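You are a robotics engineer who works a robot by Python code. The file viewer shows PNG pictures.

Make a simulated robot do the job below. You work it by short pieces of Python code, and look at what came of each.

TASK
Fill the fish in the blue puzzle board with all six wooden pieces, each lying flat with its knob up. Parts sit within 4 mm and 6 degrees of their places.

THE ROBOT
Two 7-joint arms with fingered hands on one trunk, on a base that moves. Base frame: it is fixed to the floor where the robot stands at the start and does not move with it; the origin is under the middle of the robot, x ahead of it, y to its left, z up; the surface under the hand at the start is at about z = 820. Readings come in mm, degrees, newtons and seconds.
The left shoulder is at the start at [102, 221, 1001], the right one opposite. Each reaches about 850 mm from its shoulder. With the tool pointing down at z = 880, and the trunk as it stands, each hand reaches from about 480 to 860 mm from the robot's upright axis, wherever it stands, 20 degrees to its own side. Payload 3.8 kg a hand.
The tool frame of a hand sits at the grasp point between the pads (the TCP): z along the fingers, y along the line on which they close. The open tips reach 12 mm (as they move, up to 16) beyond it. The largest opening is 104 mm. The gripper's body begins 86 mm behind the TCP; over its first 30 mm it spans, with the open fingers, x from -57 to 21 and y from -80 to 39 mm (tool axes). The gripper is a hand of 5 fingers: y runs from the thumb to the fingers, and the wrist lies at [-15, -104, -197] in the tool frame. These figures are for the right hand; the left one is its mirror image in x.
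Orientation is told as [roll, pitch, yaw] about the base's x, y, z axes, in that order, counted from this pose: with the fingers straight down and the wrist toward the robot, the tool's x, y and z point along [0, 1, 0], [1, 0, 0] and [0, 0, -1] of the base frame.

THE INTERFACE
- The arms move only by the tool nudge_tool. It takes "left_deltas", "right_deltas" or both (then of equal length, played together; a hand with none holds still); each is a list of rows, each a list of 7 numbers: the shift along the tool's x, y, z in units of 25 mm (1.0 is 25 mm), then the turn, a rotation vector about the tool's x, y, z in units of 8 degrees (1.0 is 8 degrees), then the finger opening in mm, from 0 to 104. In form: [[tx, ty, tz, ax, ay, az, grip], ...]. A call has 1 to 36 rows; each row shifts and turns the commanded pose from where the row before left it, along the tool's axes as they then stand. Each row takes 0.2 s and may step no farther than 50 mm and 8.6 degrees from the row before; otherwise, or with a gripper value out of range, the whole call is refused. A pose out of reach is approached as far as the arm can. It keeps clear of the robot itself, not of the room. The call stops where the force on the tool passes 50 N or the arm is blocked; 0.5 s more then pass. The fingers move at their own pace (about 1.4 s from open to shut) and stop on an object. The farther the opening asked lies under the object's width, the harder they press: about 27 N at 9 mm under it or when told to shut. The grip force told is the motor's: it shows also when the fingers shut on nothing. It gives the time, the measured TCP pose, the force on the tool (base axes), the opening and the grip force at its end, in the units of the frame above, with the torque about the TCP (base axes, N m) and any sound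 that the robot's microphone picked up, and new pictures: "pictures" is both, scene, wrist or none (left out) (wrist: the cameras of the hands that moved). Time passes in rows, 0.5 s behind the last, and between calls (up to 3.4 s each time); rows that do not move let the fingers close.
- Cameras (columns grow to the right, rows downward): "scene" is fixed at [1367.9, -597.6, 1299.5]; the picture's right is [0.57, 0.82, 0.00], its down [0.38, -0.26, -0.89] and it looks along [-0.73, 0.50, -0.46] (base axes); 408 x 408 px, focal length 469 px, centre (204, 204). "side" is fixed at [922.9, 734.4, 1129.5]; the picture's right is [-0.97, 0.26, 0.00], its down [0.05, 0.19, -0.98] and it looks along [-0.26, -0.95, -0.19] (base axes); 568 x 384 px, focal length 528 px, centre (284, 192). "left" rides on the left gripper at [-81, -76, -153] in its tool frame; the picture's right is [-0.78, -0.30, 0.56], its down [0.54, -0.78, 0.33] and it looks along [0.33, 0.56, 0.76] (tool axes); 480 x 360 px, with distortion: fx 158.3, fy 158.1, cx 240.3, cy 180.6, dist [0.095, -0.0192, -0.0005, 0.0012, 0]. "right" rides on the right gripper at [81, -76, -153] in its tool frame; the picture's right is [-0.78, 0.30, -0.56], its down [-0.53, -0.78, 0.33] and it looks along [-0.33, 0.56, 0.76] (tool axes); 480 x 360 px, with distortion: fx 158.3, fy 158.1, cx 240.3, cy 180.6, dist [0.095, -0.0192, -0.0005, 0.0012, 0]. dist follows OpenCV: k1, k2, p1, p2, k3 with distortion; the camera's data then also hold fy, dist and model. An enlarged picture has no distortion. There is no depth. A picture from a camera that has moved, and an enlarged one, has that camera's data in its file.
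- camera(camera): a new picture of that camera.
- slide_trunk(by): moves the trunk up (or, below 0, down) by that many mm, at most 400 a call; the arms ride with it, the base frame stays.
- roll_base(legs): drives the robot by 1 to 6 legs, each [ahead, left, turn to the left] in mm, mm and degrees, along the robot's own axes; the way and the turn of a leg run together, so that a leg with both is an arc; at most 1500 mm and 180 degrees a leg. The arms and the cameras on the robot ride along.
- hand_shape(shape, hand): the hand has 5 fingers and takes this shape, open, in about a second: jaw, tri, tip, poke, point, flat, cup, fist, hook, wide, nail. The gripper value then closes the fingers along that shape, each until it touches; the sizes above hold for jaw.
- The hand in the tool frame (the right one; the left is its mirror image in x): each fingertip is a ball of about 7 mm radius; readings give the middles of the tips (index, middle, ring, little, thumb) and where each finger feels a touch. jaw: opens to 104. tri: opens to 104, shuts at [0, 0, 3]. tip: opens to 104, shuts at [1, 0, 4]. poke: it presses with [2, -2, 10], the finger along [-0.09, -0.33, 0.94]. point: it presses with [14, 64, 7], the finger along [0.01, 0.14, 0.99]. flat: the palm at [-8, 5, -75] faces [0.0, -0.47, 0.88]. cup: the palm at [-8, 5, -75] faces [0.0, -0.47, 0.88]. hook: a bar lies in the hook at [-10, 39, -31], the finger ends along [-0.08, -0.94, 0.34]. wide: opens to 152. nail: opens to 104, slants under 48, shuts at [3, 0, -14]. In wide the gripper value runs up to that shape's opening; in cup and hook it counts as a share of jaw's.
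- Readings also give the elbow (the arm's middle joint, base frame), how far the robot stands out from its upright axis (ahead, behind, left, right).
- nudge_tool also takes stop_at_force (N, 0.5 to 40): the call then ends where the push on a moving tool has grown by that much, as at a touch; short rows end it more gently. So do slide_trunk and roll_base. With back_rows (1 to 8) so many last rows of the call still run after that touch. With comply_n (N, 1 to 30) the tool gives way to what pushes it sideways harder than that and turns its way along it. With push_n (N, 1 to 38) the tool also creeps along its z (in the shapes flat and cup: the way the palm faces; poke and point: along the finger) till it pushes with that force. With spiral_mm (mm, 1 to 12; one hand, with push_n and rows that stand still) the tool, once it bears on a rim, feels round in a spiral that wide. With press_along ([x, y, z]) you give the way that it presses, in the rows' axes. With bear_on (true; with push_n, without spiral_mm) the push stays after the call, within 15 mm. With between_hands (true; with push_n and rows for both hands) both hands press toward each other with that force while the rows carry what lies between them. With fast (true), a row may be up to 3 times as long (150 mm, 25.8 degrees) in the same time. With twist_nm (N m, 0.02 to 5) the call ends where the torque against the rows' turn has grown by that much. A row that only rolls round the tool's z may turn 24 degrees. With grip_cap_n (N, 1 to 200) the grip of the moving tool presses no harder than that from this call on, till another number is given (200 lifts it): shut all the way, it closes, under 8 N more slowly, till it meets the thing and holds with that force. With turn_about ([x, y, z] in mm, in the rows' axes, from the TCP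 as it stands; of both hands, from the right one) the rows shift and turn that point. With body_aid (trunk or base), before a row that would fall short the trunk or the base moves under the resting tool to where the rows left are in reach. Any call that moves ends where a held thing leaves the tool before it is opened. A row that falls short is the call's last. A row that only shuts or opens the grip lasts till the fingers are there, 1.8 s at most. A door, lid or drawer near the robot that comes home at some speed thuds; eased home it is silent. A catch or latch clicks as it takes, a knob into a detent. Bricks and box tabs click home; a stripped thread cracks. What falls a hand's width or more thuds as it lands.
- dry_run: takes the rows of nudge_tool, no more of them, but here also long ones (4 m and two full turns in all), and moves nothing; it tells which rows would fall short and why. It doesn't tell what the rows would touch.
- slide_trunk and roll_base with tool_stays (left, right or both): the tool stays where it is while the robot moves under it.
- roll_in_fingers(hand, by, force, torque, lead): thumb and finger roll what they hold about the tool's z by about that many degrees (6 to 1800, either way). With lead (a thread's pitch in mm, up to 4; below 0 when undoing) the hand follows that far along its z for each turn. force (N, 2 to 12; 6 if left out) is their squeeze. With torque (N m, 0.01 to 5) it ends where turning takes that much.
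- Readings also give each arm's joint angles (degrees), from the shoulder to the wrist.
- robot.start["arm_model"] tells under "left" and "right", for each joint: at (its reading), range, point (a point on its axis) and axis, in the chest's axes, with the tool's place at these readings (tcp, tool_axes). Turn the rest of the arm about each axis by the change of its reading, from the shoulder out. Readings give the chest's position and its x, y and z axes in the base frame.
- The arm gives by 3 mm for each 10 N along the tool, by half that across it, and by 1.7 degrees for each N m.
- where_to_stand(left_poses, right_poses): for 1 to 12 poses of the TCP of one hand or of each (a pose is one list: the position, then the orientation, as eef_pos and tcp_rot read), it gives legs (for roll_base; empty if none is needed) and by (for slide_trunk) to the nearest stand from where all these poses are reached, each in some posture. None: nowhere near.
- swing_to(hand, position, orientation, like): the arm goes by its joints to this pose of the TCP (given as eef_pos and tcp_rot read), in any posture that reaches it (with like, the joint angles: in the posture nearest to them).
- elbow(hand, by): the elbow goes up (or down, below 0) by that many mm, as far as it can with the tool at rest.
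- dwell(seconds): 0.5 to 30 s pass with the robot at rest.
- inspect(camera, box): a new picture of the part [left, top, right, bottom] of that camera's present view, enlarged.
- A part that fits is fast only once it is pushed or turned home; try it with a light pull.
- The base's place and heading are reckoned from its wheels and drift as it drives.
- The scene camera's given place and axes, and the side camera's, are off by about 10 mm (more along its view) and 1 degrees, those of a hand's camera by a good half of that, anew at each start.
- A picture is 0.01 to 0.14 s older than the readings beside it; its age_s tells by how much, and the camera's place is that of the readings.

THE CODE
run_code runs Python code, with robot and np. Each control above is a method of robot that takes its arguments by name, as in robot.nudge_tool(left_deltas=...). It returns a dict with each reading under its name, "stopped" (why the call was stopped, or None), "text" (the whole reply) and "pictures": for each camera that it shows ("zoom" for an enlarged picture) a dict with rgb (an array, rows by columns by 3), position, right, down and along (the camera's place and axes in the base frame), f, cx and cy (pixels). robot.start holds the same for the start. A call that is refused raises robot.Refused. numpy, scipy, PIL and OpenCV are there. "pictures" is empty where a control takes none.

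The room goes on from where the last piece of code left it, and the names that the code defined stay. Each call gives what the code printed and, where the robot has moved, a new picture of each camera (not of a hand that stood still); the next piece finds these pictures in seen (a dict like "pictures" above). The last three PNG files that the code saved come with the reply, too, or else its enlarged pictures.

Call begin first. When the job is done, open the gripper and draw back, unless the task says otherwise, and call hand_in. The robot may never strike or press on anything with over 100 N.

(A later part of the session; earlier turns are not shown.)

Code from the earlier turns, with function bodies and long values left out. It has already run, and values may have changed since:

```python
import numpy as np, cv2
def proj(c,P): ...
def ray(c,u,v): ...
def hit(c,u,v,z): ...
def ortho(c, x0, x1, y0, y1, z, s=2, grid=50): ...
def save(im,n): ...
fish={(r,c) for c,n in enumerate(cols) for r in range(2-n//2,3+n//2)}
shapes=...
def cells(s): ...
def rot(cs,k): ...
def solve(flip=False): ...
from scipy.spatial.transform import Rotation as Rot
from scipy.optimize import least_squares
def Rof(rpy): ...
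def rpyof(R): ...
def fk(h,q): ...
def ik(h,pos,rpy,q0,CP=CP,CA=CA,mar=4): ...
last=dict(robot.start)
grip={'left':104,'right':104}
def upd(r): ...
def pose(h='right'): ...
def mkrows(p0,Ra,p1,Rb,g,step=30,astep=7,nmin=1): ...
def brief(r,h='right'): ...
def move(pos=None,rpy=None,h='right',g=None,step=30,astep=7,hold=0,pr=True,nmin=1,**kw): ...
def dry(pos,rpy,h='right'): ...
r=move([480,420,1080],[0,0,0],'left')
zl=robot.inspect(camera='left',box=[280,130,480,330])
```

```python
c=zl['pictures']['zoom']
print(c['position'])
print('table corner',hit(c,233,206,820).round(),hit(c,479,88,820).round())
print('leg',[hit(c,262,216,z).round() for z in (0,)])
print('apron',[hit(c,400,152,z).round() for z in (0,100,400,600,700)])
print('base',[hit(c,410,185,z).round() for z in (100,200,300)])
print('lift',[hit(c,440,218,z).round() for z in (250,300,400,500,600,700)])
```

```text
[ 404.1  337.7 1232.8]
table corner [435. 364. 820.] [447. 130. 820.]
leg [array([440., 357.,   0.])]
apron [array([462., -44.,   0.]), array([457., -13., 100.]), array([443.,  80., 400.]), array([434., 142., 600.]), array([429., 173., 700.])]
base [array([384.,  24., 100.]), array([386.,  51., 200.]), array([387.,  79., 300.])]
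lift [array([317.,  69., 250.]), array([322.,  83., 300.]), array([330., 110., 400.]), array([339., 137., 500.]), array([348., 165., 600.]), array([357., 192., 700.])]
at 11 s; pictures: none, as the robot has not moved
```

```python
move([770,-40,1010],[0,0,0])
r=upd(robot.slide_trunk(by=-55));print(r['text'])
for yaw in (-60,-45,-20,0,15): 
    dry([985,-365,865],[0,0,yaw])
```

```text
t 12.3 stop None pos [771.6, -39.0, 1006.5] rot [0.0, 0.2, 0.4] F [0.9, -0.4, -0.1] w 103.6 gf 0.0
time: 13.6
left_eef_pos: [479.4, 418.2, 1026.2]
left_tcp_rot: [0.0, -0.3, 0.2]
left_ft_force: [0.0, -0.1, 0.5]
left_ft_torque: [0.0, 0.0, -0.02]
left_grip_width: 103.6
left_grip_force: 0.0
left_shape: jaw
left_fingertips: [[-5.6, 58.7, 2.8], [10.8, 58.2, 4.5], [27.8, 60.0, 0.2], [42.8, 56.8, -19.7], [0.3, -58.6, 2.0]]
left_joint angles: [109.0, 122.3, -27.3, 119.6, 120.5, -98.6, 12.3]
left_elbow: [158.5, 474.2, 974.3]
right_eef_pos: [769.2, -39.5, 955.3]
right_tcp_rot: [-0.1, -0.2, 0.2]
right_ft_force: [-0.2, 0.6, 0.7]
right_ft_torque: [0.01, -0.01, 0.0]
right_grip_width: 103.6
right_grip_force: 0.0
right_shape: jaw
right_fingertips: [[6.1, 57.8, 2.6], [-11.4, 58.9, 4.8], [-27.7, 59.0, -0.1], [-43.2, 57.8, -18.9], [0.0, -59.3, 1.9]]
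right_joint angles: [110.1, 17.0, -46.7, 96.3, 48.6, -115.6, 53.2]
right_elbow: [580.2, -287.6, 926.3]
trunk travel left (down, up): [-46.0, 410.0]
robot x, y, heading: [170.1, 0.5, -0.2]
stands out: [678.0, 322.0, 546.0, 359.0]
chest position: [259.7, 0.2, 953.4]
chest axes: [[0.9061, -0.003, -0.4231], [0.0034, 1.0, 0.0], [0.4231, -0.0015, 0.9061]]
right hand would fall short: row 11 (row 11: the arm is stretched; short by 23.0 mm and 3.0 degrees; no clear posture reaches the last pose from here; it does with the base 100.0 mm ahead and 0.0 to the left; it does with the tool turned by [15.0, -26.0, 0.0] degrees about the base axes; with body_aid the robot looks for a place from which the rows are in reach)
right fingertips at the last pose, as now bent (base frame): [[1021.0, -413.0, 858.0], [1006.0, -422.0, 857.0], [992.0, -431.0, 861.0], [978.0, -436.0, 880.0], [957.0, -314.0, 860.0]]
every row is in reach
right fingertips at the last pose, as now bent (base frame): [[1032.0, -402.0, 858.0], [1020.0, -415.0, 857.0], [1008.0, -427.0, 861.0], [996.0, -436.0, 880.0], [945.0, -324.0, 860.0]]
every row is in reach
right fingertips at the last pose, as now bent (base frame): [[1043.0, -380.0, 858.0], [1038.0, -396.0, 857.0], [1032.0, -412.0, 861.0], [1025.0, -425.0, 880.0], [931.0, -345.0, 859.0]]
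every row is in reach
right fingertips at the last pose, as now bent (base frame): [[1044.0, -359.0, 858.0], [1045.0, -376.0, 857.0], [1045.0, -393.0, 861.0], [1043.0, -408.0, 880.0], [927.0, -365.0, 859.0]]
right hand would fall short: row 11 (row 11: the arm is stretched; short by 13.0 mm and 1.0 degrees; no clear posture reaches the last pose from here; it does with the base 100.0 mm ahead and 0.0 to the left; it does with the tool turned by [8.0, -29.0, 0.0] degrees about the base axes; with body_aid the robot looks for a place from which the rows are in reach)
right fingertips at the last pose, as now bent (base frame): [[1041.0, -344.0, 858.0], [1046.0, -361.0, 857.0], [1051.0, -377.0, 861.0], [1053.0, -392.0, 880.0], [930.0, -381.0, 859.0]]
at 14 s; pictures: scene, right, left, side
```

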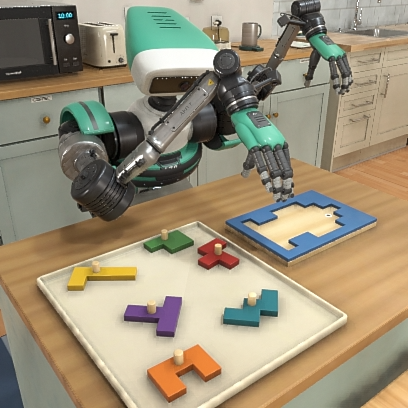

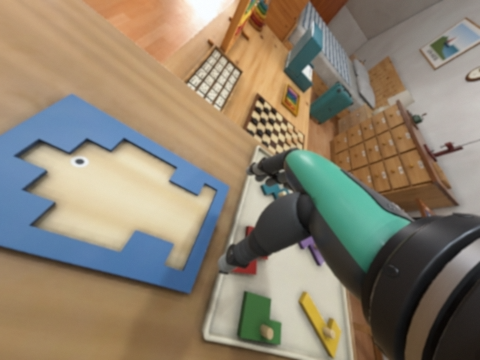

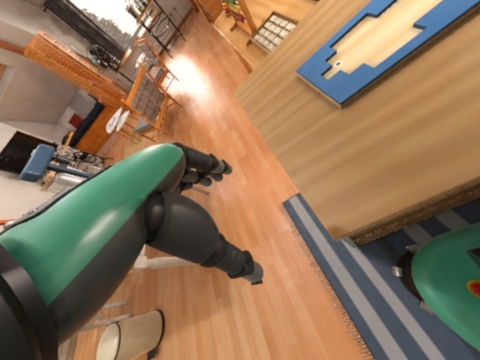

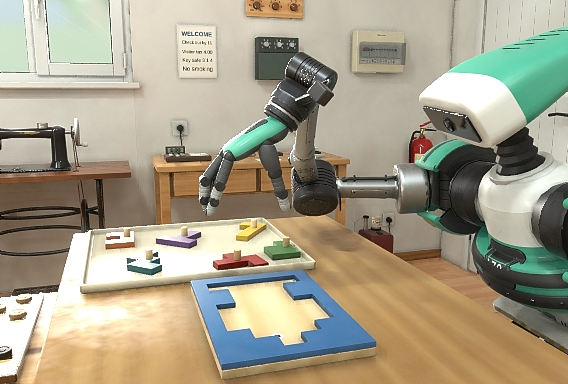

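```python
r=upd(robot.slide_trunk(by=55));print(r['right_elbow'],r['chest position'])
r=upd(robot.roll_base(legs=[[20,0,0]]));print(r['text'])
for yaw in (-45,-20,0): 
    dry([985,-365,865],[0,0,yaw])
zl=robot.inspect(camera='left',box=[280,130,480,330])
```

```text
[558.8, -263.6, 967.4] [232.6, 0.9, 1021.5]
time: 16.1
left_eef_pos: [501.3, 419.0, 1078.8]
left_tcp_rot: [0.0, -0.1, 0.2]
left_ft_force: [0.0, -0.7, -0.2]
left_ft_torque: [-0.01, 0.0, -0.01]
left_grip_width: 103.6
left_grip_force: 0.0
left_shape: jaw
left_fingertips: [[-5.6, 58.7, 2.8], [10.8, 58.2, 4.5], [27.8, 60.0, 0.2], [42.8, 56.8, -19.7], [0.3, -58.6, 2.0]]
left_joint angles: [99.6, 122.5, -30.4, 121.3, 118.6, -92.5, 12.2]
left_elbow: [153.4, 477.4, 1052.7]
right_eef_pos: [792.6, -40.4, 1006.7]
right_tcp_rot: [-0.1, -0.2, 0.4]
right_ft_force: [0.3, 0.0, 0.1]
right_ft_torque: [-0.01, 0.0, 0.01]
right_grip_width: 103.6
right_grip_force: 0.1
right_shape: jaw
right_fingertips: [[6.1, 57.8, 2.6], [-11.4, 58.9, 4.8], [-27.7, 59.0, -0.1], [-43.2, 57.8, -18.9], [0.0, -59.3, 1.9]]
right_joint angles: [97.5, 12.1, -41.2, 92.4, 38.1, -114.9, 45.8]
right_elbow: [580.7, -263.9, 969.3]
trunk travel left (down, up): [-101.0, 355.0]
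robot x, y, heading: [191.7, 4.5, -0.2]
stands out: [680.0, 338.0, 547.0, 336.0]
chest position: [252.3, -0.0, 1021.2]
chest axes: [[0.9462, -0.0028, -0.3235], [0.0029, 1.0, -0.0001], [0.3235, -0.0009, 0.9462]]
every row is in reach
right fingertips at the last pose, as now bent (base frame): [[1028.0, -402.0, 866.0], [1016.0, -414.0, 865.0], [1004.0, -426.0, 869.0], [992.0, -436.0, 888.0], [941.0, -323.0, 867.0]]
every row is in reach
right fingertips at the last pose, as now bent (base frame): [[1039.0, -379.0, 866.0], [1034.0, -395.0, 865.0], [1029.0, -411.0, 869.0], [1022.0, -424.0, 888.0], [927.0, -344.0, 867.0]]
every row is in reach
right fingertips at the last pose, as now bent (base frame): [[1040.0, -359.0, 866.0], [1041.0, -376.0, 865.0], [1041.0, -393.0, 869.0], [1039.0, -408.0, 888.0], [923.0, -365.0, 867.0]]
at 16 s; pictures: scene, right, left, side, 042_zoom.png
```

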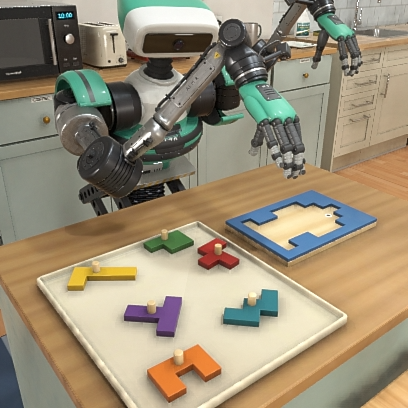

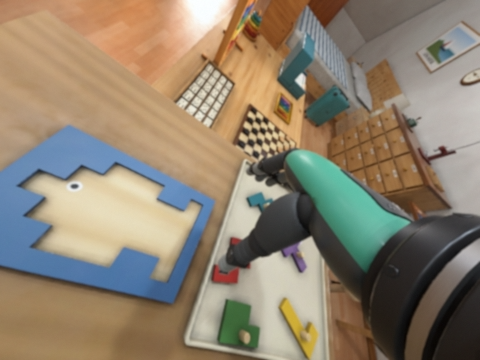

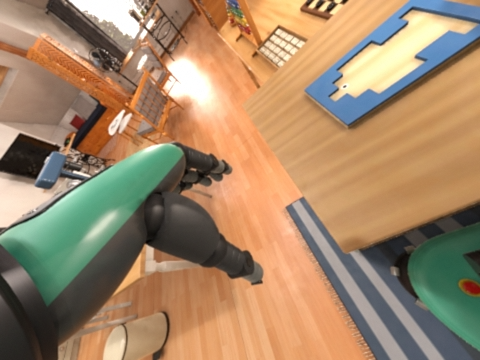

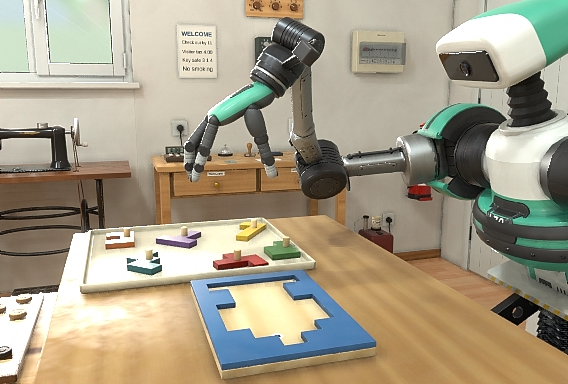

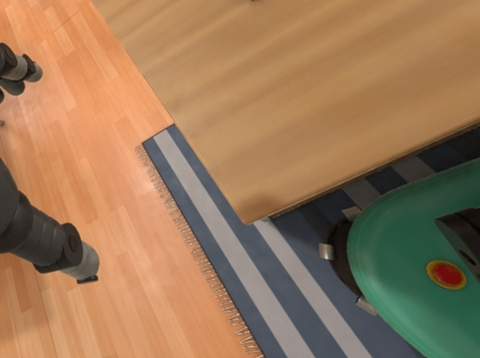

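```python
r=upd(robot.elbow(hand='right',by=90));print(r['right_elbow'],r['right_joint angles'])
def cam(n='right'):
    r=upd(robot.camera(camera=n));return r['pictures'][n]
def zoom_at(P,n='right',c=None,mar=6):
    c=c or cam(n)
    H,W=c['rgb'].shape[:2]
    uv=proj(c,np.array(P,float))
    lo=np.maximum(uv.min(0)-mar,0);hi=np.minimum(uv.max(0)+mar,[W,H])
    r=robot.inspect(camera=n,box=[int(lo[0]),int(lo[1]),int(np.ceil(hi[0])),int(np.ceil(hi[1]))])
    z=r['pictures']['zoom']
    if n in('right','left'): z['tcp']=pose(n)
    z['cam']=n
    return z
def boxpts(x0,x1,y0,y1,z): return [[x,y,z] for x in (x0,x1) for y in (y0,y1)]
views=[]
def boardsnap():
    c=cam()
    z=zoom_at(boxpts(690,880,-60,205,838),c=c);views.append(z);return z
r=move([800,-10,960],[0,0,0]);print(r['right_elbow'])
z=boardsnap()
print({a:(b if a!='rgb' else b.shape) for a,b in z.items()})
save(ortho(z,660,900,-100,240,838,3),'a.png');save(z['rgb'],'b.png')
```

```text
[559.5, -324.9, 1060.0] [119.4, 25.7, -68.8, 91.8, 66.1, -98.5, 59.4]
t 18.2 stop None pos [800.7, -10.3, 960.7] rot [0.0, 0.0, -0.3] F [0.3, 0.0, 0.2] w 103.6 gf 0.0
[568.5, -303.5, 1037.1]
{'position': array([ 723.9,   71.2, 1113.1]), 'right': array([ 0.2932, -0.7762,  0.5581]), 'down': array([-0.7788, -0.5325, -0.3316]), 'along': array([ 0.5546, -0.3374, -0.7607]), 'f': 276.2, 'cx': 391.0, 'cy': 127.7, 'age_s': 0.106, 'rgb': (358, 480, 3), 'tcp': (array([800.7, -10.3, 960.7]), array([[ 0.00523596,  0.99998629,  0.        ],
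       [ 0.99998629, -0.00523596,  0.        ],
       [ 0.        ,  0.        , -1.        ]])), 'cam': 'right'}
at 18 s; pictures: scene, right, left, side, a.png, b.png
```

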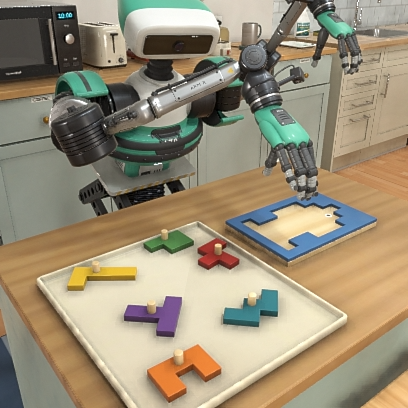

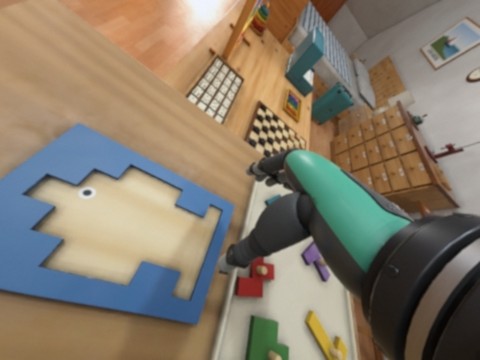

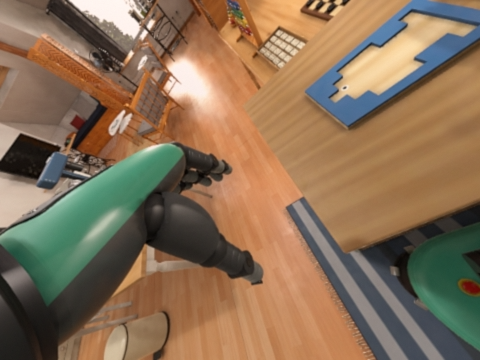

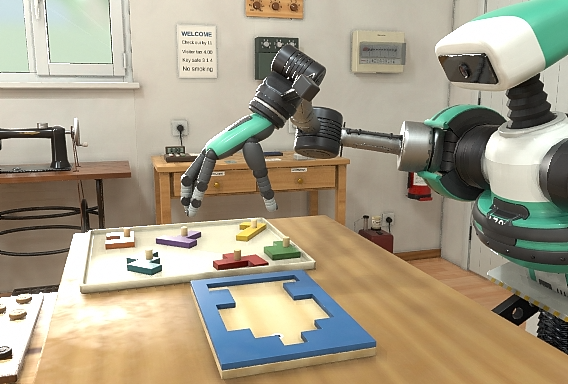

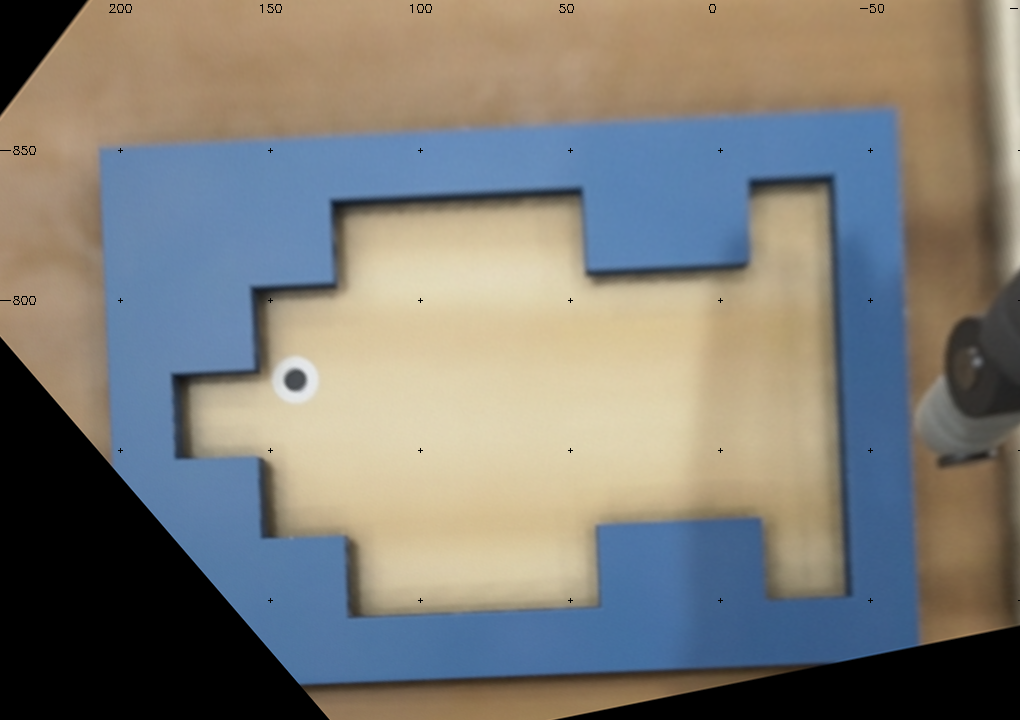

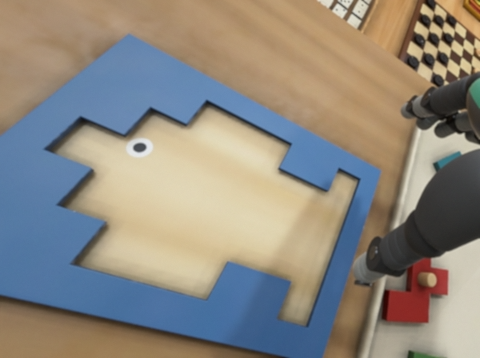

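```python
def safe(pos,rpy,h='right'):
    p0,Ra=pose(h)
    r=robot.dry_run(**{h+'_deltas':mkrows(p0,Ra,np.array(pos,float),Rof(rpy),grip[h],40,8)})
    ok='every row is in reach' in r['text']
    if not ok: print(r['text'])
    return ok
for pos,rpy in [([770,10,905],[0,0,0]),([800,40,920],[0,0,-40]),([770,60,930],[0,0,-75]),([740,0,990],[0,0,-20]),([780,20,950],[12,-12,10]),([820,40,915],[0,0,40]),([850,60,925],[0,0,75]),([820,70,990],[0,0,60])]:
    if safe(pos,rpy):
        r=move(pos,rpy,hold=2);print(r['right_elbow'],r['right_joint angles'])
        boardsnap()
        if r['stopped'] or r['right_elbow'][2]<950: break
ims=[cv2.resize(ortho(v,660,900,-100,240,838,3),(510,360),interpolation=cv2.INTER_AREA) for v in views]
while len(ims)%3: ims.append(ims[0]*0)
save(np.vstack([np.hstack(ims[i:i+3]) for i in range(0,len(ims),3)]),'a.png')
```

```text
t 19.2 stop None pos [770.5, 11.5, 905.3] rot [0.2, 0.2, 0.3] F [-0.4, 0.0, 0.3] w 103.6 gf 0.1
[565.0, -305.7, 1012.7] [108.9, 22.8, -75.2, 100.0, 57.1, -94.0, 71.2]
t 21.0 stop None pos [798.3, 37.8, 920.1] rot [0.1, 0.1, -40.2] F [0.2, 0.0, -0.4] w 103.6 gf 0.2
[575.8, -204.4, 1070.0] [122.0, 2.4, -87.7, 72.5, 65.6, -107.8, 103.3]
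t 22.8 stop None pos [771.1, 61.4, 929.4] rot [0.2, -0.3, -74.9] F [0.2, -0.2, 0.3] w 103.6 gf 0.1
[541.6, -114.0, 1103.9] [132.4, -15.8, -105.0, 47.6, 92.6, -115.6, 128.7]
t 24.9 stop None pos [738.3, 0.4, 990.3] rot [0.0, 0.4, -20.1] F [-0.8, -0.2, -0.8] w 103.6 gf 0.0
[528.5, -292.2, 1153.3] [141.5, 19.2, -95.4, 95.9, 84.3, -95.5, 93.2]
t 26.9 stop None pos [781.4, 17.4, 950.4] rot [11.9, -12.3, 10.1] F [0.6, 0.2, -0.2] w 103.6 gf 0.0
[527.3, -364.5, 1094.2] [130.8, 35.2, -96.0, 109.0, 66.3, -61.1, 76.7]
t 28.4 stop None pos [819.0, 41.9, 914.5] rot [0.2, 0.2, 40.2] F [-0.4, -0.6, -0.1] w 103.6 gf 0.0
[561.5, -303.5, 1078.3] [123.7, 22.1, -93.6, 81.9, 90.2, -59.5, 22.8]
t 30.0 stop None pos [851.4, 57.2, 924.3] rot [-0.4, 0.2, 74.9] F [0.0, 0.0, -0.8] w 103.6 gf 0.1
[578.0, -236.4, 1047.4] [117.0, 8.7, -81.6, 50.3, 109.9, -71.3, -34.3]
t 31.2 stop None pos [819.9, 72.3, 990.5] rot [0.1, -0.1, 59.9] F [0.3, -0.5, 0.4] w 103.6 gf 0.1
[565.4, -260.2, 1092.3] [127.2, 13.1, -85.7, 63.6, 107.1, -68.4, -7.5]
at 31 s; pictures: scene, right, side, a.png
```

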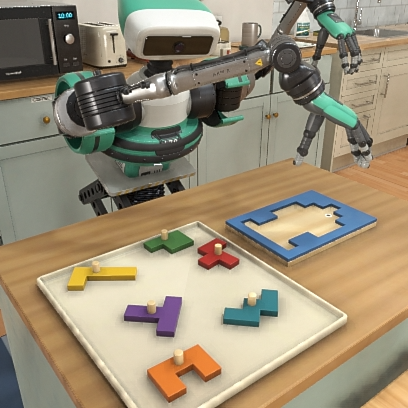

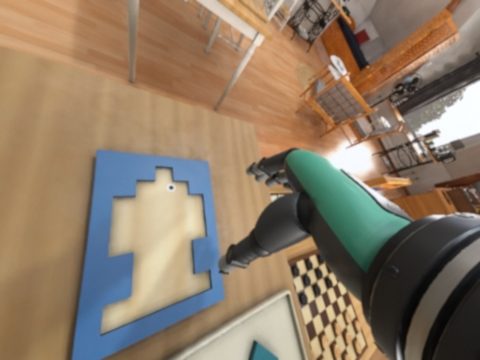

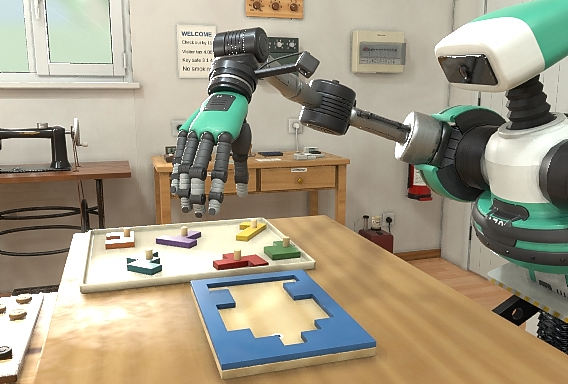

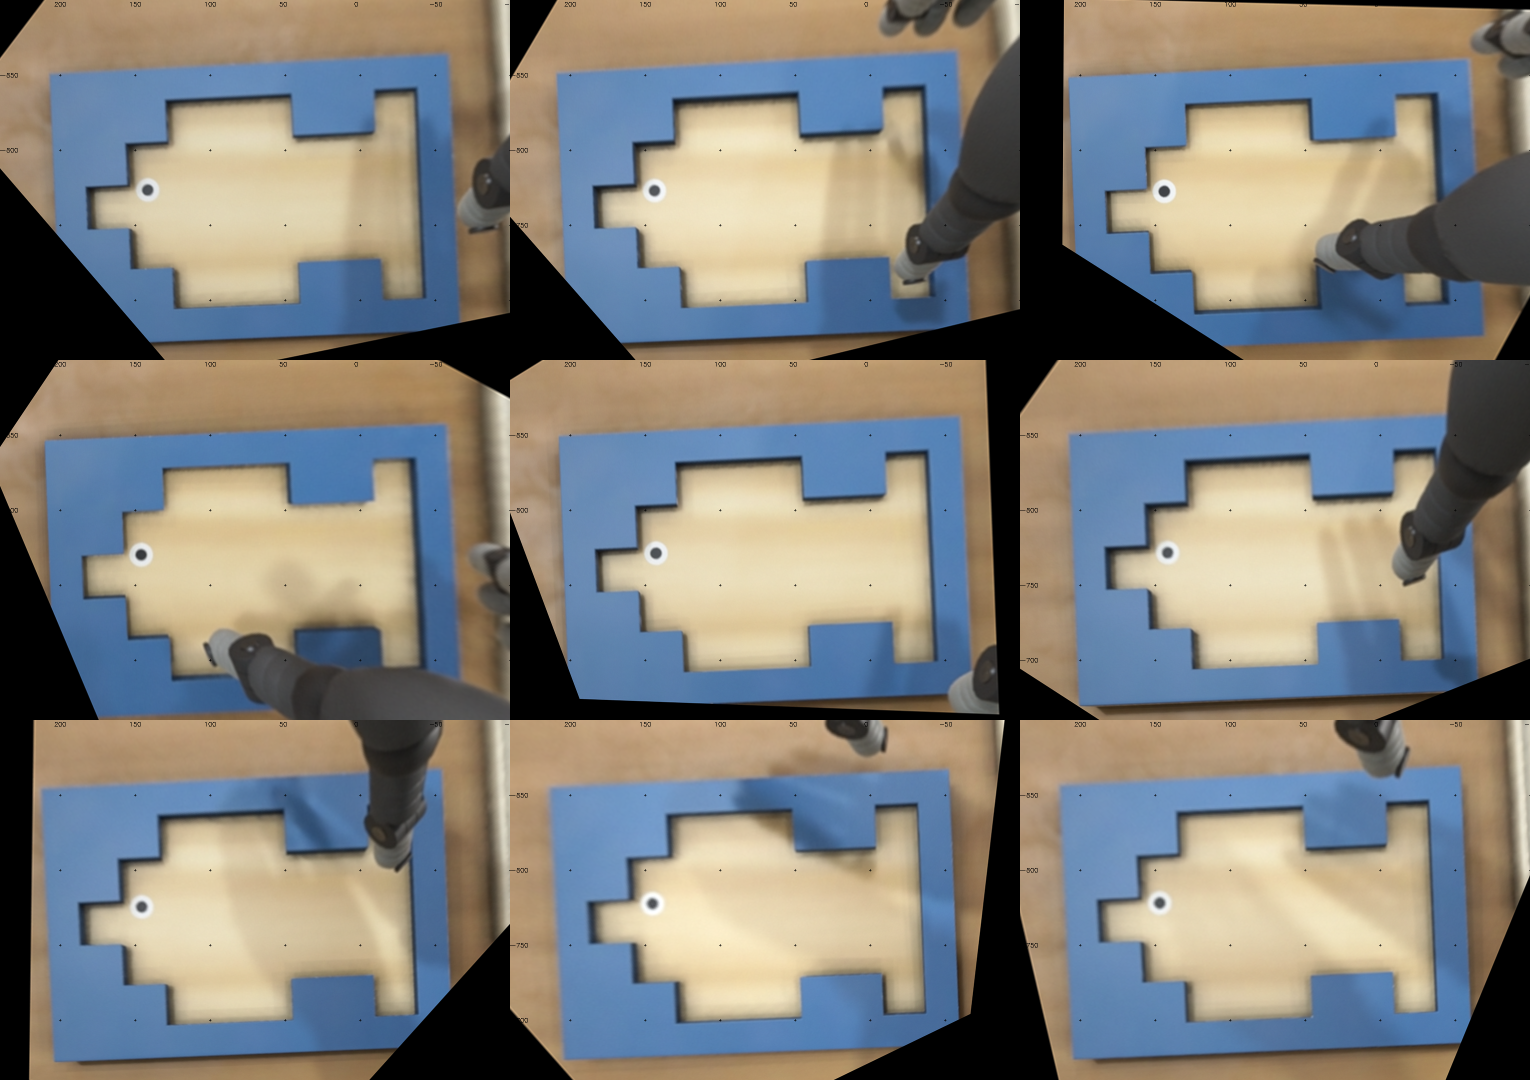

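```python
from scipy.ndimage import map_coordinates, gaussian_filter1d
def outline(cs):
    # edges of a set of cells (r,c); returns list of (p0,p1,normal) in cell units, a=-r, b=-c
    cs=set(cs);E=[]
    for r,c in cs:
        for dr,dc in((1,0),(-1,0),(0,1),(0,-1)):
            if (r+dr,c+dc) not in cs:
                n=np.array([-dr,-dc],float);m=np.array([-r,-c],float)+n*.5
                E.append((m,n))
    return E
def Rz(d): 
    t=np.radians(d);return np.array([[np.cos(t),-np.sin(t),0],[np.sin(t),np.cos(t),0],[0,0,1]])
def corr(c,d):
    # d: camera-frame offset (3 mm, 3 deg)
    Rc=np.stack([c['right'],c['down'],c['along']],1)
    U,_,Vt=np.linalg.svd(Rc);Rc=U@Vt
    o=dict(c);o['position']=c['position']+Rc@d[:3]
    Rn=Rc@Rot.from_rotvec(np.radians(d[3:6])).as_matrix()
    o['right'],o['down'],o['along']=Rn.T
    return o
def sample(c,uv):
    im=c['rgb'].astype(np.float32)
    return np.stack([map_coordinates(im[...,k],[uv[...,1]-.5,uv[...,0]-.5],order=1,mode='constant',cval=np.nan) for k in range(3)],-1)
def findedge(c,P,N,rng,test,minc=25):
    # P points on the edge, N outward normals (3D). returns uv of edge, ok
    ts=np.arange(-rng,rng+1e-6,0.1)
    Q=P[:,None,:]+N[:,None,:]*ts[None,:,None]
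    uv=proj(c,Q);col=sample(c,uv)
    out=np.zeros((len(P),2));ok=np.zeros(len(P),bool)
    for i in range(len(P)):
        p=col[i]
        if np.isnan(p).any(): continue
        ref=p[:5].mean(0)
        if not test(ref): continue
        d=np.linalg.norm(p-ref,axis=1)
        g=np.linalg.norm(gaussian_filter1d(p,2.5,axis=0,order=1,mode='nearest'),axis=1)
        idx=np.where(d>minc)[0]
        if len(idx)==0: continue
        j=idx[0]
        while j+1<len(ts) and g[j+1]>g[j]: j+=1
        while j>0 and g[j-1]>g[j]: j-=1
        if j<4 or j>len(ts)-5 or g[j]<1.2: continue
        lo=j;hi=j
        while lo>0 and g[lo-1]>0.6*g[j] and g[lo-1]<=g[lo]+1e-6: lo-=1
        while hi<len(ts)-1 and g[hi+1]>0.6*g[j] and g[hi+1]<=g[hi]+1e-6: hi+=1
        w=g[lo:hi+1]-0.6*g[j];t=(ts[lo:hi+1]*w).sum()/w.sum()
        out[i]=proj(c,P[i]+N[i]*t);ok[i]=True
    return out,ok
def rays(c,uv):
    return c['right']*((uv[:,0:1]-c['cx'])/c['f'])+c['down']*((uv[:,1:2]-c['cy'])/c['f'])+c['along']
def hits(c,uv,z):
    d=rays(c,uv);return c['position']+d*((z-c['position'][2])/d[:,2:3])
isblue=lambda p:p[2]-p[0]>45 and p[2]>95
# board model points: (cell-unit pos, normal, kind)
BM=[]
for m,n in outline(fish):
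    m=m+np.array([2,3.5]);t=np.array([-n[1],n[0]])
    for k in(-.3,-.15,0,.15,.3): BM.append((*(m+t*k),*(-n),0))
for k in np.arange(-4.4,4.5,.3): BM+= [(2.5,k,1,0,1),(-2.5,k,-1,0,1)]
for k in np.arange(-3,3.1,.3): BM+= [(k,4,0,1,1),(k,-4,0,-1,1)]
BM=np.array(BM)
def bmodel(b):
    x,y,z,yaw,s,e,rim=b
    off=np.where(BM[:,4]==0,-e,rim)
    p=BM[:,:2]*s+BM[:,2:4]*off[:,None]
    R=Rz(yaw)
    return np.c_[p,np.zeros(len(p))]@R.T+[x,y,z],np.c_[BM[:,2:4],np.zeros(len(p))]@R.T
def fit2d(c,b,rngs=(8,4,2.5)):
    # per-view fit: shift/yaw/scale in the plane z=b[2]
    b=np.array(b,float)
    for rg in rngs:
        P,N=bmodel(b);uv,ok=findedge(c,P,N,rg,isblue)
        H=hits(c,uv[ok],b[2])
        def f(x):
            bb=b.copy();bb[[0,1,3,4]]=x[:4];bb[6]=x[4];P,N=bmodel(bb);return ((H-P[ok])*N[ok]).sum(1)
        s=least_squares(f,b[[0,1,3,4,6]],loss='soft_l1',f_scale=0.3);b[[0,1,3,4,6]]=s.x
    return b,uv,ok,np.median(abs(s.fun))
b0=[767,73,838,2.7,27.5,0.5,22]
obs=[]
for v in views:
    b,uv,ok,m=fit2d(v,b0);obs.append((uv,ok));print(b.round(2),ok.sum(),round(m,2))
def res(x):
    P,N=bmodel(x[:7]);o=[]
    for v,(uv,ok) in zip(views,obs):
        c=corr(v,x[7:13]);H=hits(c,uv[ok],x[2]);o.append(((H-P[ok])*N[ok]).sum(1))
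    return o
s=least_squares(lambda x:np.concatenate(res(x)),np.r_[b0,np.zeros(6)],loss='soft_l1',f_scale=0.3)
print(s.x.round(2),[round(np.median(abs(o)),2) for o in res(s.x)])
B=s.x[:7].copy();DC=s.x[7:].copy()
for v in views:
    b,uv,ok,m=fit2d(corr(v,DC),B,(4,2.5));print((b-B).round(2),ok.sum(),round(m,2))
```

```text
[7.6622e+02 7.0430e+01 8.3800e+02 2.6100e+00 2.7810e+01 5.0000e-01
 2.1950e+01] 233 0.2
[7.6717e+02 7.2010e+01 8.3800e+02 2.7500e+00 2.7970e+01 5.0000e-01
 2.1810e+01] 227 0.27
[7.6291e+02 7.0230e+01 8.3800e+02 2.4600e+00 2.8000e+01 5.0000e-01
 2.2040e+01] 204 0.25
[7.5946e+02 7.1940e+01 8.3800e+02 2.4900e+00 2.8130e+01 5.0000e-01
 2.2430e+01] 207 0.21
[7.6437e+02 7.0220e+01 8.3800e+02 2.5600e+00 2.8000e+01 5.0000e-01
 2.1970e+01] 232 0.18
[7.6602e+02 7.1430e+01 8.3800e+02 2.5300e+00 2.7830e+01 5.0000e-01
 2.1820e+01] 229 0.24
[7.6898e+02 7.5410e+01 8.3800e+02 2.5100e+00 2.7840e+01 5.0000e-01
 2.2110e+01] 230 0.21
[7.6983e+02 7.6550e+01 8.3800e+02 2.4300e+00 2.7780e+01 5.0000e-01
 2.1920e+01] 244 0.19
[7.7111e+02 7.6140e+01 8.3800e+02 2.5400e+00 2.7910e+01 5.0000e-01
 2.2100e+01] 247 0.18
[ 7.6415e+02  7.7020e+01  8.3094e+02  1.8000e+00  2.7940e+01  4.4000e-01
  2.1930e+01 -5.4800e+00  2.6100e+00  3.3500e+00 -1.8000e-01 -5.4000e-01
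  9.8000e-01] [np.float64(0.26), np.float64(0.51), np.float64(0.2), np.float64(0.32), np.float64(0.27), np.float64(0.92), np.float64(0.5), np.float64(0.57), np.float64(0.13)]
[-0.13 -0.29  0.    0.01 -0.06  0.   -0.01] 232 0.07
[ 0.57  0.13  0.    0.05  0.01  0.   -0.  ] 225 0.07
[-0.01 -0.17  0.    0.05 -0.08  0.    0.04] 204 0.09
[-0.32 -0.19  0.   -0.03  0.05  0.    0.4 ] 206 0.1
[ 0.07 -0.07  0.   -0.08  0.08  0.    0.06] 232 0.07
[-0.66  1.66  0.   -0.02 -0.02  0.   -0.13] 227 0.11
[-0.28  1.    0.   -0.04 -0.06  0.    0.08] 230 0.07
[ 0.27 -1.15  0.   -0.08 -0.08  0.   -0.07] 246 0.12
[ 0.16  0.01  0.    0.04 -0.02  0.    0.02] 247 0.07
at 31 s; pictures: none, as the robot has not moved
```

```python
np.set_printoptions(suppress=True,precision=2,linewidth=160)
pviews=[]
r=move([800,-120,980],[0,0,20])
for pos,rpy,regs in [([760,-270,950],[0,0,0],[(660,850,-260,-100)]),([770,-440,950],[0,0,0],[(660,900,-440,-280)]),([930,-330,960],[0,0,-10],[(880,1000,-260,-120),(820,930,-380,-260)])]:
    if safe(pos,rpy):
        r=move(pos,rpy,hold=2);print(r['right_elbow'],r['right_joint angles'])
        c=cam()
        for g in regs: pviews.append(zoom_at(boxpts(*g,832),c=c))
        if r['stopped'] or r['right_elbow'][2]<950: break
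ims=[ortho(corr(v,DC),640,1060,-460,-80,830,2) for v in pviews]
save(np.vstack([np.hstack(ims[:2]),np.hstack(ims[2:4])]),'a.png')
```

```text
t 33.1 stop None pos [800.3, -118.2, 982.9] rot [0.3, -0.2, 19.8] F [-0.7, -0.3, -0.2] w 103.6 gf 0.1
t 34.9 stop None pos [759.7, -270.8, 946.4] rot [-0.3, 0.1, 0.2] F [0.6, 0.0, -0.2] w 103.6 gf 0.1
[406.3, -485.5, 1060.4] [136.3, 69.4, -98.3, 112.1, 80.3, -75.4, 43.7]
t 36.7 stop None pos [769.4, -440.4, 951.9] rot [-0.1, -0.1, -0.1] F [-0.3, -0.9, 0.5] w 103.6 gf 0.0
[357.8, -503.7, 1034.5] [133.3, 80.5, -94.9, 94.3, 86.5, -73.0, 14.4]
t 39.0 stop None pos [930.1, -328.2, 959.4] rot [0.0, 0.1, -9.8] F [0.6, 0.4, -0.1] w 103.6 gf 0.1
[510.5, -395.8, 1082.1] [129.1, 42.1, -100.3, 60.2, 84.1, -68.0, 29.3]
at 39 s; pictures: scene, right, side, a.png
```

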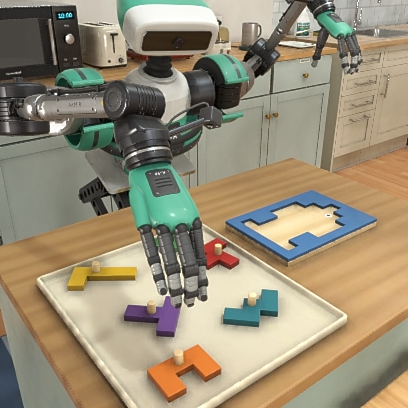

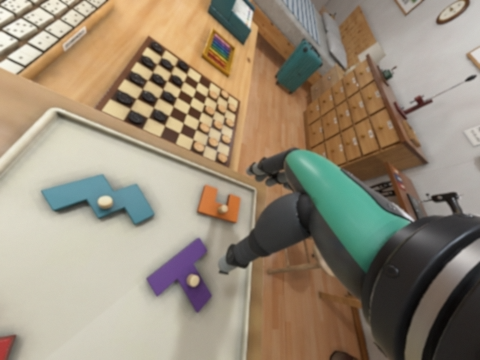

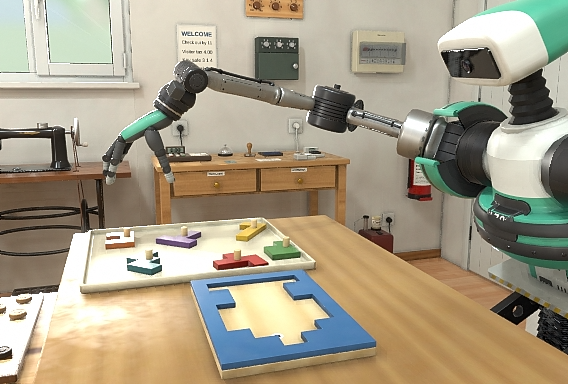

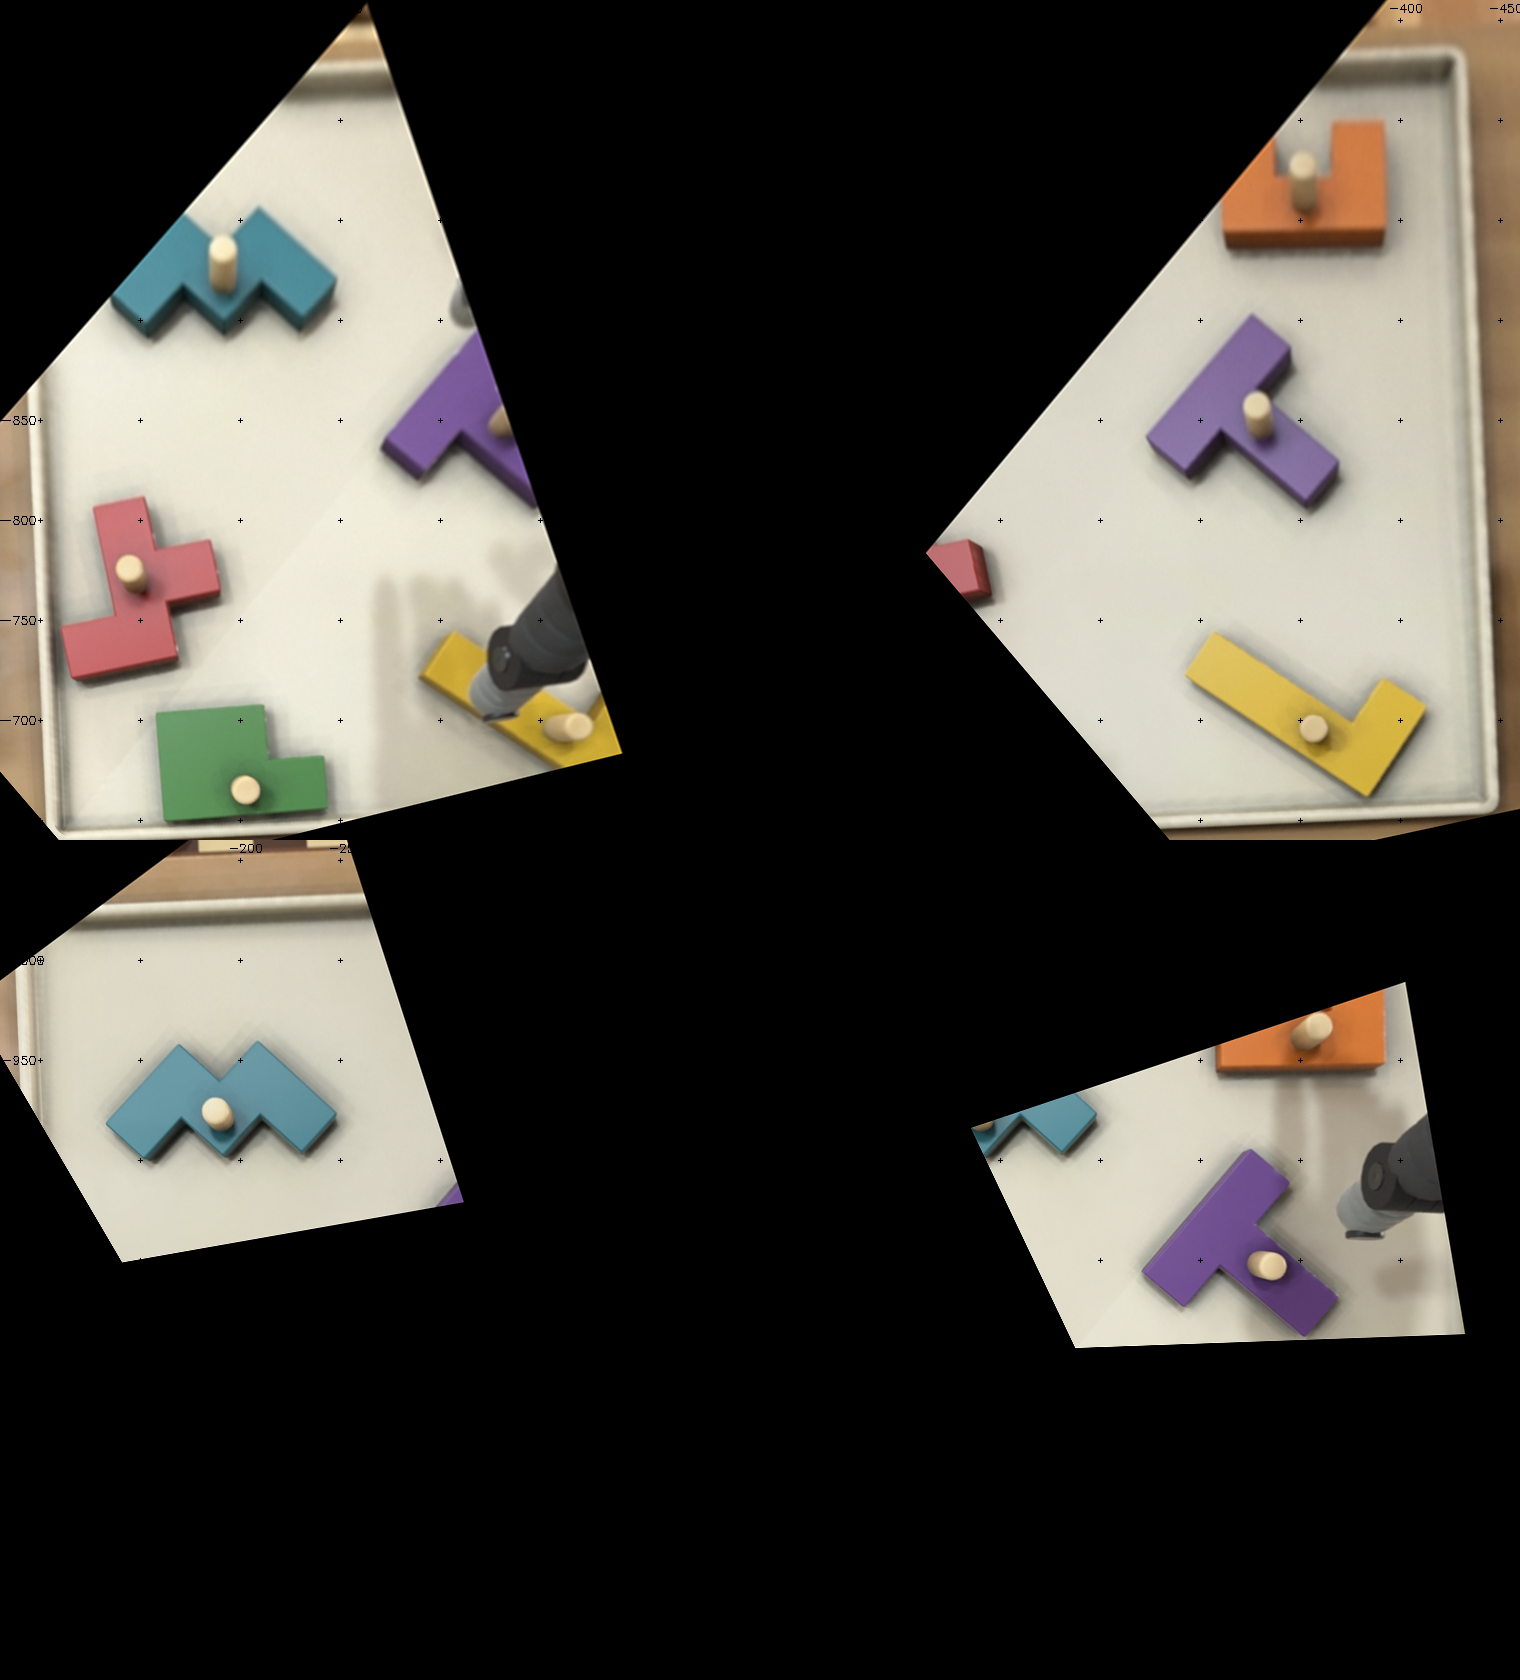

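```python
knob={'P':(1,1),'L':(1,2),'F':(1,1),'T':(1,1),'U':(1,1),'W':(1,1)}
PC={n:[(r-knob[n][0],c-knob[n][1]) for r,c in cells(s)] for n,s in shapes.items()}
sol=solve(False)[0]
CS=B[4]
def goal(n,b=None):
    b=B if b is None else b
    q,k,dr,dc,_=sol[n];r,c=rot([knob[n]],k)[0];r+=dr;c+=dc
    p=Rz(b[3])@np.array([(2-r)*b[4],(3.5-c)*b[4],0])+b[:3]
    return p,(b[3]+90*k+180)%360-180
PM={}
for n in PC:
    L=[]
    for m,nn in outline(PC[n]):
        t=np.array([-nn[1],nn[0]])
        for k in np.arange(-.35,.36,.1): L.append((*(m+t*k),*nn))
    PM[n]=np.array(L)
def hsv(p): return cv2.cvtColor(np.float32(p).reshape(1,1,3)/255,cv2.COLOR_RGB2HSV)[0,0]
HUE={'P':(90,150),'L':(40,60),'F':(-20,12),'T':(255,295),'U':(14,32),'W':(175,202)}
def ptest(n):
    def t(p):
        h,s,v=hsv(p)
        if h>330: h-=360
        return HUE[n][0]<h<HUE[n][1] and s>(0.5 if n in 'LU' else 0.22) and v>0.18
    return t
def pR(x): return Rot.from_euler('xyz',[x[4],x[5],0],degrees=True).as_matrix()@Rz(x[3])
def pmodel(n,x,g):
    M=PM[n];p=M[:,:2]*CS-M[:,2:4]*g;R=pR(x)
    return np.c_[p,np.zeros(len(p))]@R.T+x[:3],np.c_[M[:,2:4],np.zeros(len(p))]@R.T
def plane_res(c,uv,P,N,nz):
    d=rays(c,uv);t=((P-c['position'])@nz)/(d@nz);H=c['position']+d*t[:,None]
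    return ((H-P)*N).sum(1)
def pfit(n,cs,x,g=0.6,free=(0,1,2,3),fitg=False,rngs=(6,3.5,2),prior=None):
    x=np.array(list(x)+[0]*(6-len(x)),float);free=list(free)
    for rg in rngs:
        P,N=pmodel(n,x,g);ob=[findedge(c,P,N,rg,ptest(n),18) for c in cs]
        def f(y):
            xx=x.copy();xx[free]=y[:len(free)];P,N=pmodel(n,xx,y[-1] if fitg else g);nz=pR(xx)[:,2]
            o=[plane_res(c,uv[ok],P[ok],N[ok],nz) for c,(uv,ok) in zip(cs,ob)]
            if prior is not None: o.append(prior(xx))
            return np.concatenate(o)
        s=least_squares(f,np.r_[x[free],[g] if fitg else []],loss='cauchy' if rg<3 else 'soft_l1',f_scale=0.3)
        x[free]=s.x[:len(free)]
        if fitg: g=s.x[-1]
    return x,g,sum(o[1].sum() for o in ob),np.median(abs(s.fun))
PP={'P':[665,-203,830,4],'L':[695,-359,830,-33],'F':[770,-147,830,12],'T':[846,-331,830,50],'U':[959,-353,830,0.5],'W':[921,-190,830,-133]}
for n,vi in [('P',0),('F',0),('W',0),('W',2),('L',1),('T',1),('T',3),('U',1)]:
    x,g,k,m=pfit(n,[corr(pviews[vi],DC)],PP[n],fitg=True);print(n,vi,x,round(g,2),k,round(m,2))
    PP[n]=x
for n in PC: print(n,goal(n),(goal(n)[1]-PP[n][3]+180)%360-180)
```

```text
P 0 [ 665.96 -202.05  830.69    4.62    0.      0.  ] 0.73 80 0.07
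F 0 [ 770.32 -146.71  827.31   11.96    0.      0.  ] 0.84 96 0.06
W 0 [ 919.36 -191.36  828.59 -132.58    0.      0.  ] 0.81 76 0.11
W 2 [ 920.81 -190.37  830.58 -132.78    0.      0.  ] 1.38 96 0.19
L 1 [ 695.36 -356.8   828.12  -33.69    0.      0.  ] 0.48 96 0.06
T 1 [ 847.85 -330.06  827.44   49.49    0.      0.  ] 0.78 92 0.08
T 3 [ 847.91 -330.25  828.94   49.      0.      0.  ] 0.88 96 0.18
U 1 [ 960.49 -351.9   827.57    0.94    0.      0.  ] 0.55 67 0.15
P (array([707.86,  89.23, 830.94]), np.float64(1.7999842107697646)) -2.8154229805106468
L (array([764.59,  63.06, 830.94]), np.float64(-88.20001578923024)) -54.51160914909076
F (array([761.96, 146.83, 830.94]), np.float64(-178.20001578923024)) 169.8445330810087
T (array([794.27,   8.09, 830.94]), np.float64(-88.20001578923024)) -137.19908349937026
U (array([791.64,  91.86, 830.94]), np.float64(91.79998421076976)) 90.85990688763741
W (array([738.42,   6.33, 830.94]), np.float64(-178.20001578923024)) -45.422155990200935
at 39 s; pictures: none, as the robot has not moved
```

```python
move([820,-230,960],[0,0,0])
def setgrip(g,h='right',n=1,**kw):
    grip[h]=g
    return upd(robot.nudge_tool(**{h+'_deltas':[[0,0,0,0,0,0,g]]*n},**kw))
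shots=[]
for sh in ('tip','tri'):
    r=upd(robot.hand_shape(shape=sh,hand='right'))
    for g in (40,28,13):
        r=setgrip(g,n=2);print(sh,g,r['right_grip_width'],r['right_fingertips'])
    p,R=pose()
    a=zoom_at(boxpts(p[0]-60,p[0]+60,p[1]-60,p[1]+60,p[2]-20)+boxpts(p[0]-60,p[0]+60,p[1]-60,p[1]+60,p[2]+60),'side')
    b=robot.inspect(camera='right',box=[170,130,330,250])['pictures']['zoom']
    shots.append(np.hstack([cv2.resize(a['rgb'],(int(a['rgb'].shape[1]*360/a['rgb'].shape[0]),360)),b['rgb']]))
save(shots[0],'a.png');save(shots[1],'b.png')
```

```text
t 40.4 stop None pos [820.4, -232.4, 960.6] rot [0.0, 0.0, 0.0] F [0.1, 0.9, -0.3] w 103.6 gf 0.1
tip 40 38.5 [[0.3, 25.4, 4.5], [-8.7, -3.8, -47.1], [-23.9, -6.6, -56.5], [-37.4, -7.6, -61.8], [-0.3, -28.1, 2.7]]
tip 28 25.8 [[0.3, 21.3, 3.7], [-8.7, -3.8, -47.1], [-25.3, -7.2, -54.5], [-35.9, -8.0, -61.2], [0.6, -22.1, 3.9]]
tip 13 11.4 [[0.7, 6.4, 1.8], [-8.8, -4.0, -50.2], [-25.9, -7.2, -57.5], [-35.5, -8.2, -64.1], [-0.4, -7.9, 0.8]]
Traceback (most recent call last):
  File "code19", line 14, in <module>
    shots.append(np.hstack([cv2.resize(a['rgb'],(int(a['rgb'].shape[1]*360/a['rgb'].shape[0]),360)),b['rgb']]))
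                 ~~~~~~~~~^^^^^^^^^^^^^^^^^^^^^^^^^^^^^^^^^^^^^^^^^^^^^^^^^^^^^^^^^^^^^^^^^^^^^^^^^^^^^^^^^^^^
ValueError: all the input array dimensions except for the concatenation axis must match exactly, but along dimension 0, the array at index 0 has size 360 and the array at index 1 has size 358
at 46 s; pictures: scene, right, side, 103_zoom.png, 104_zoom.png
```

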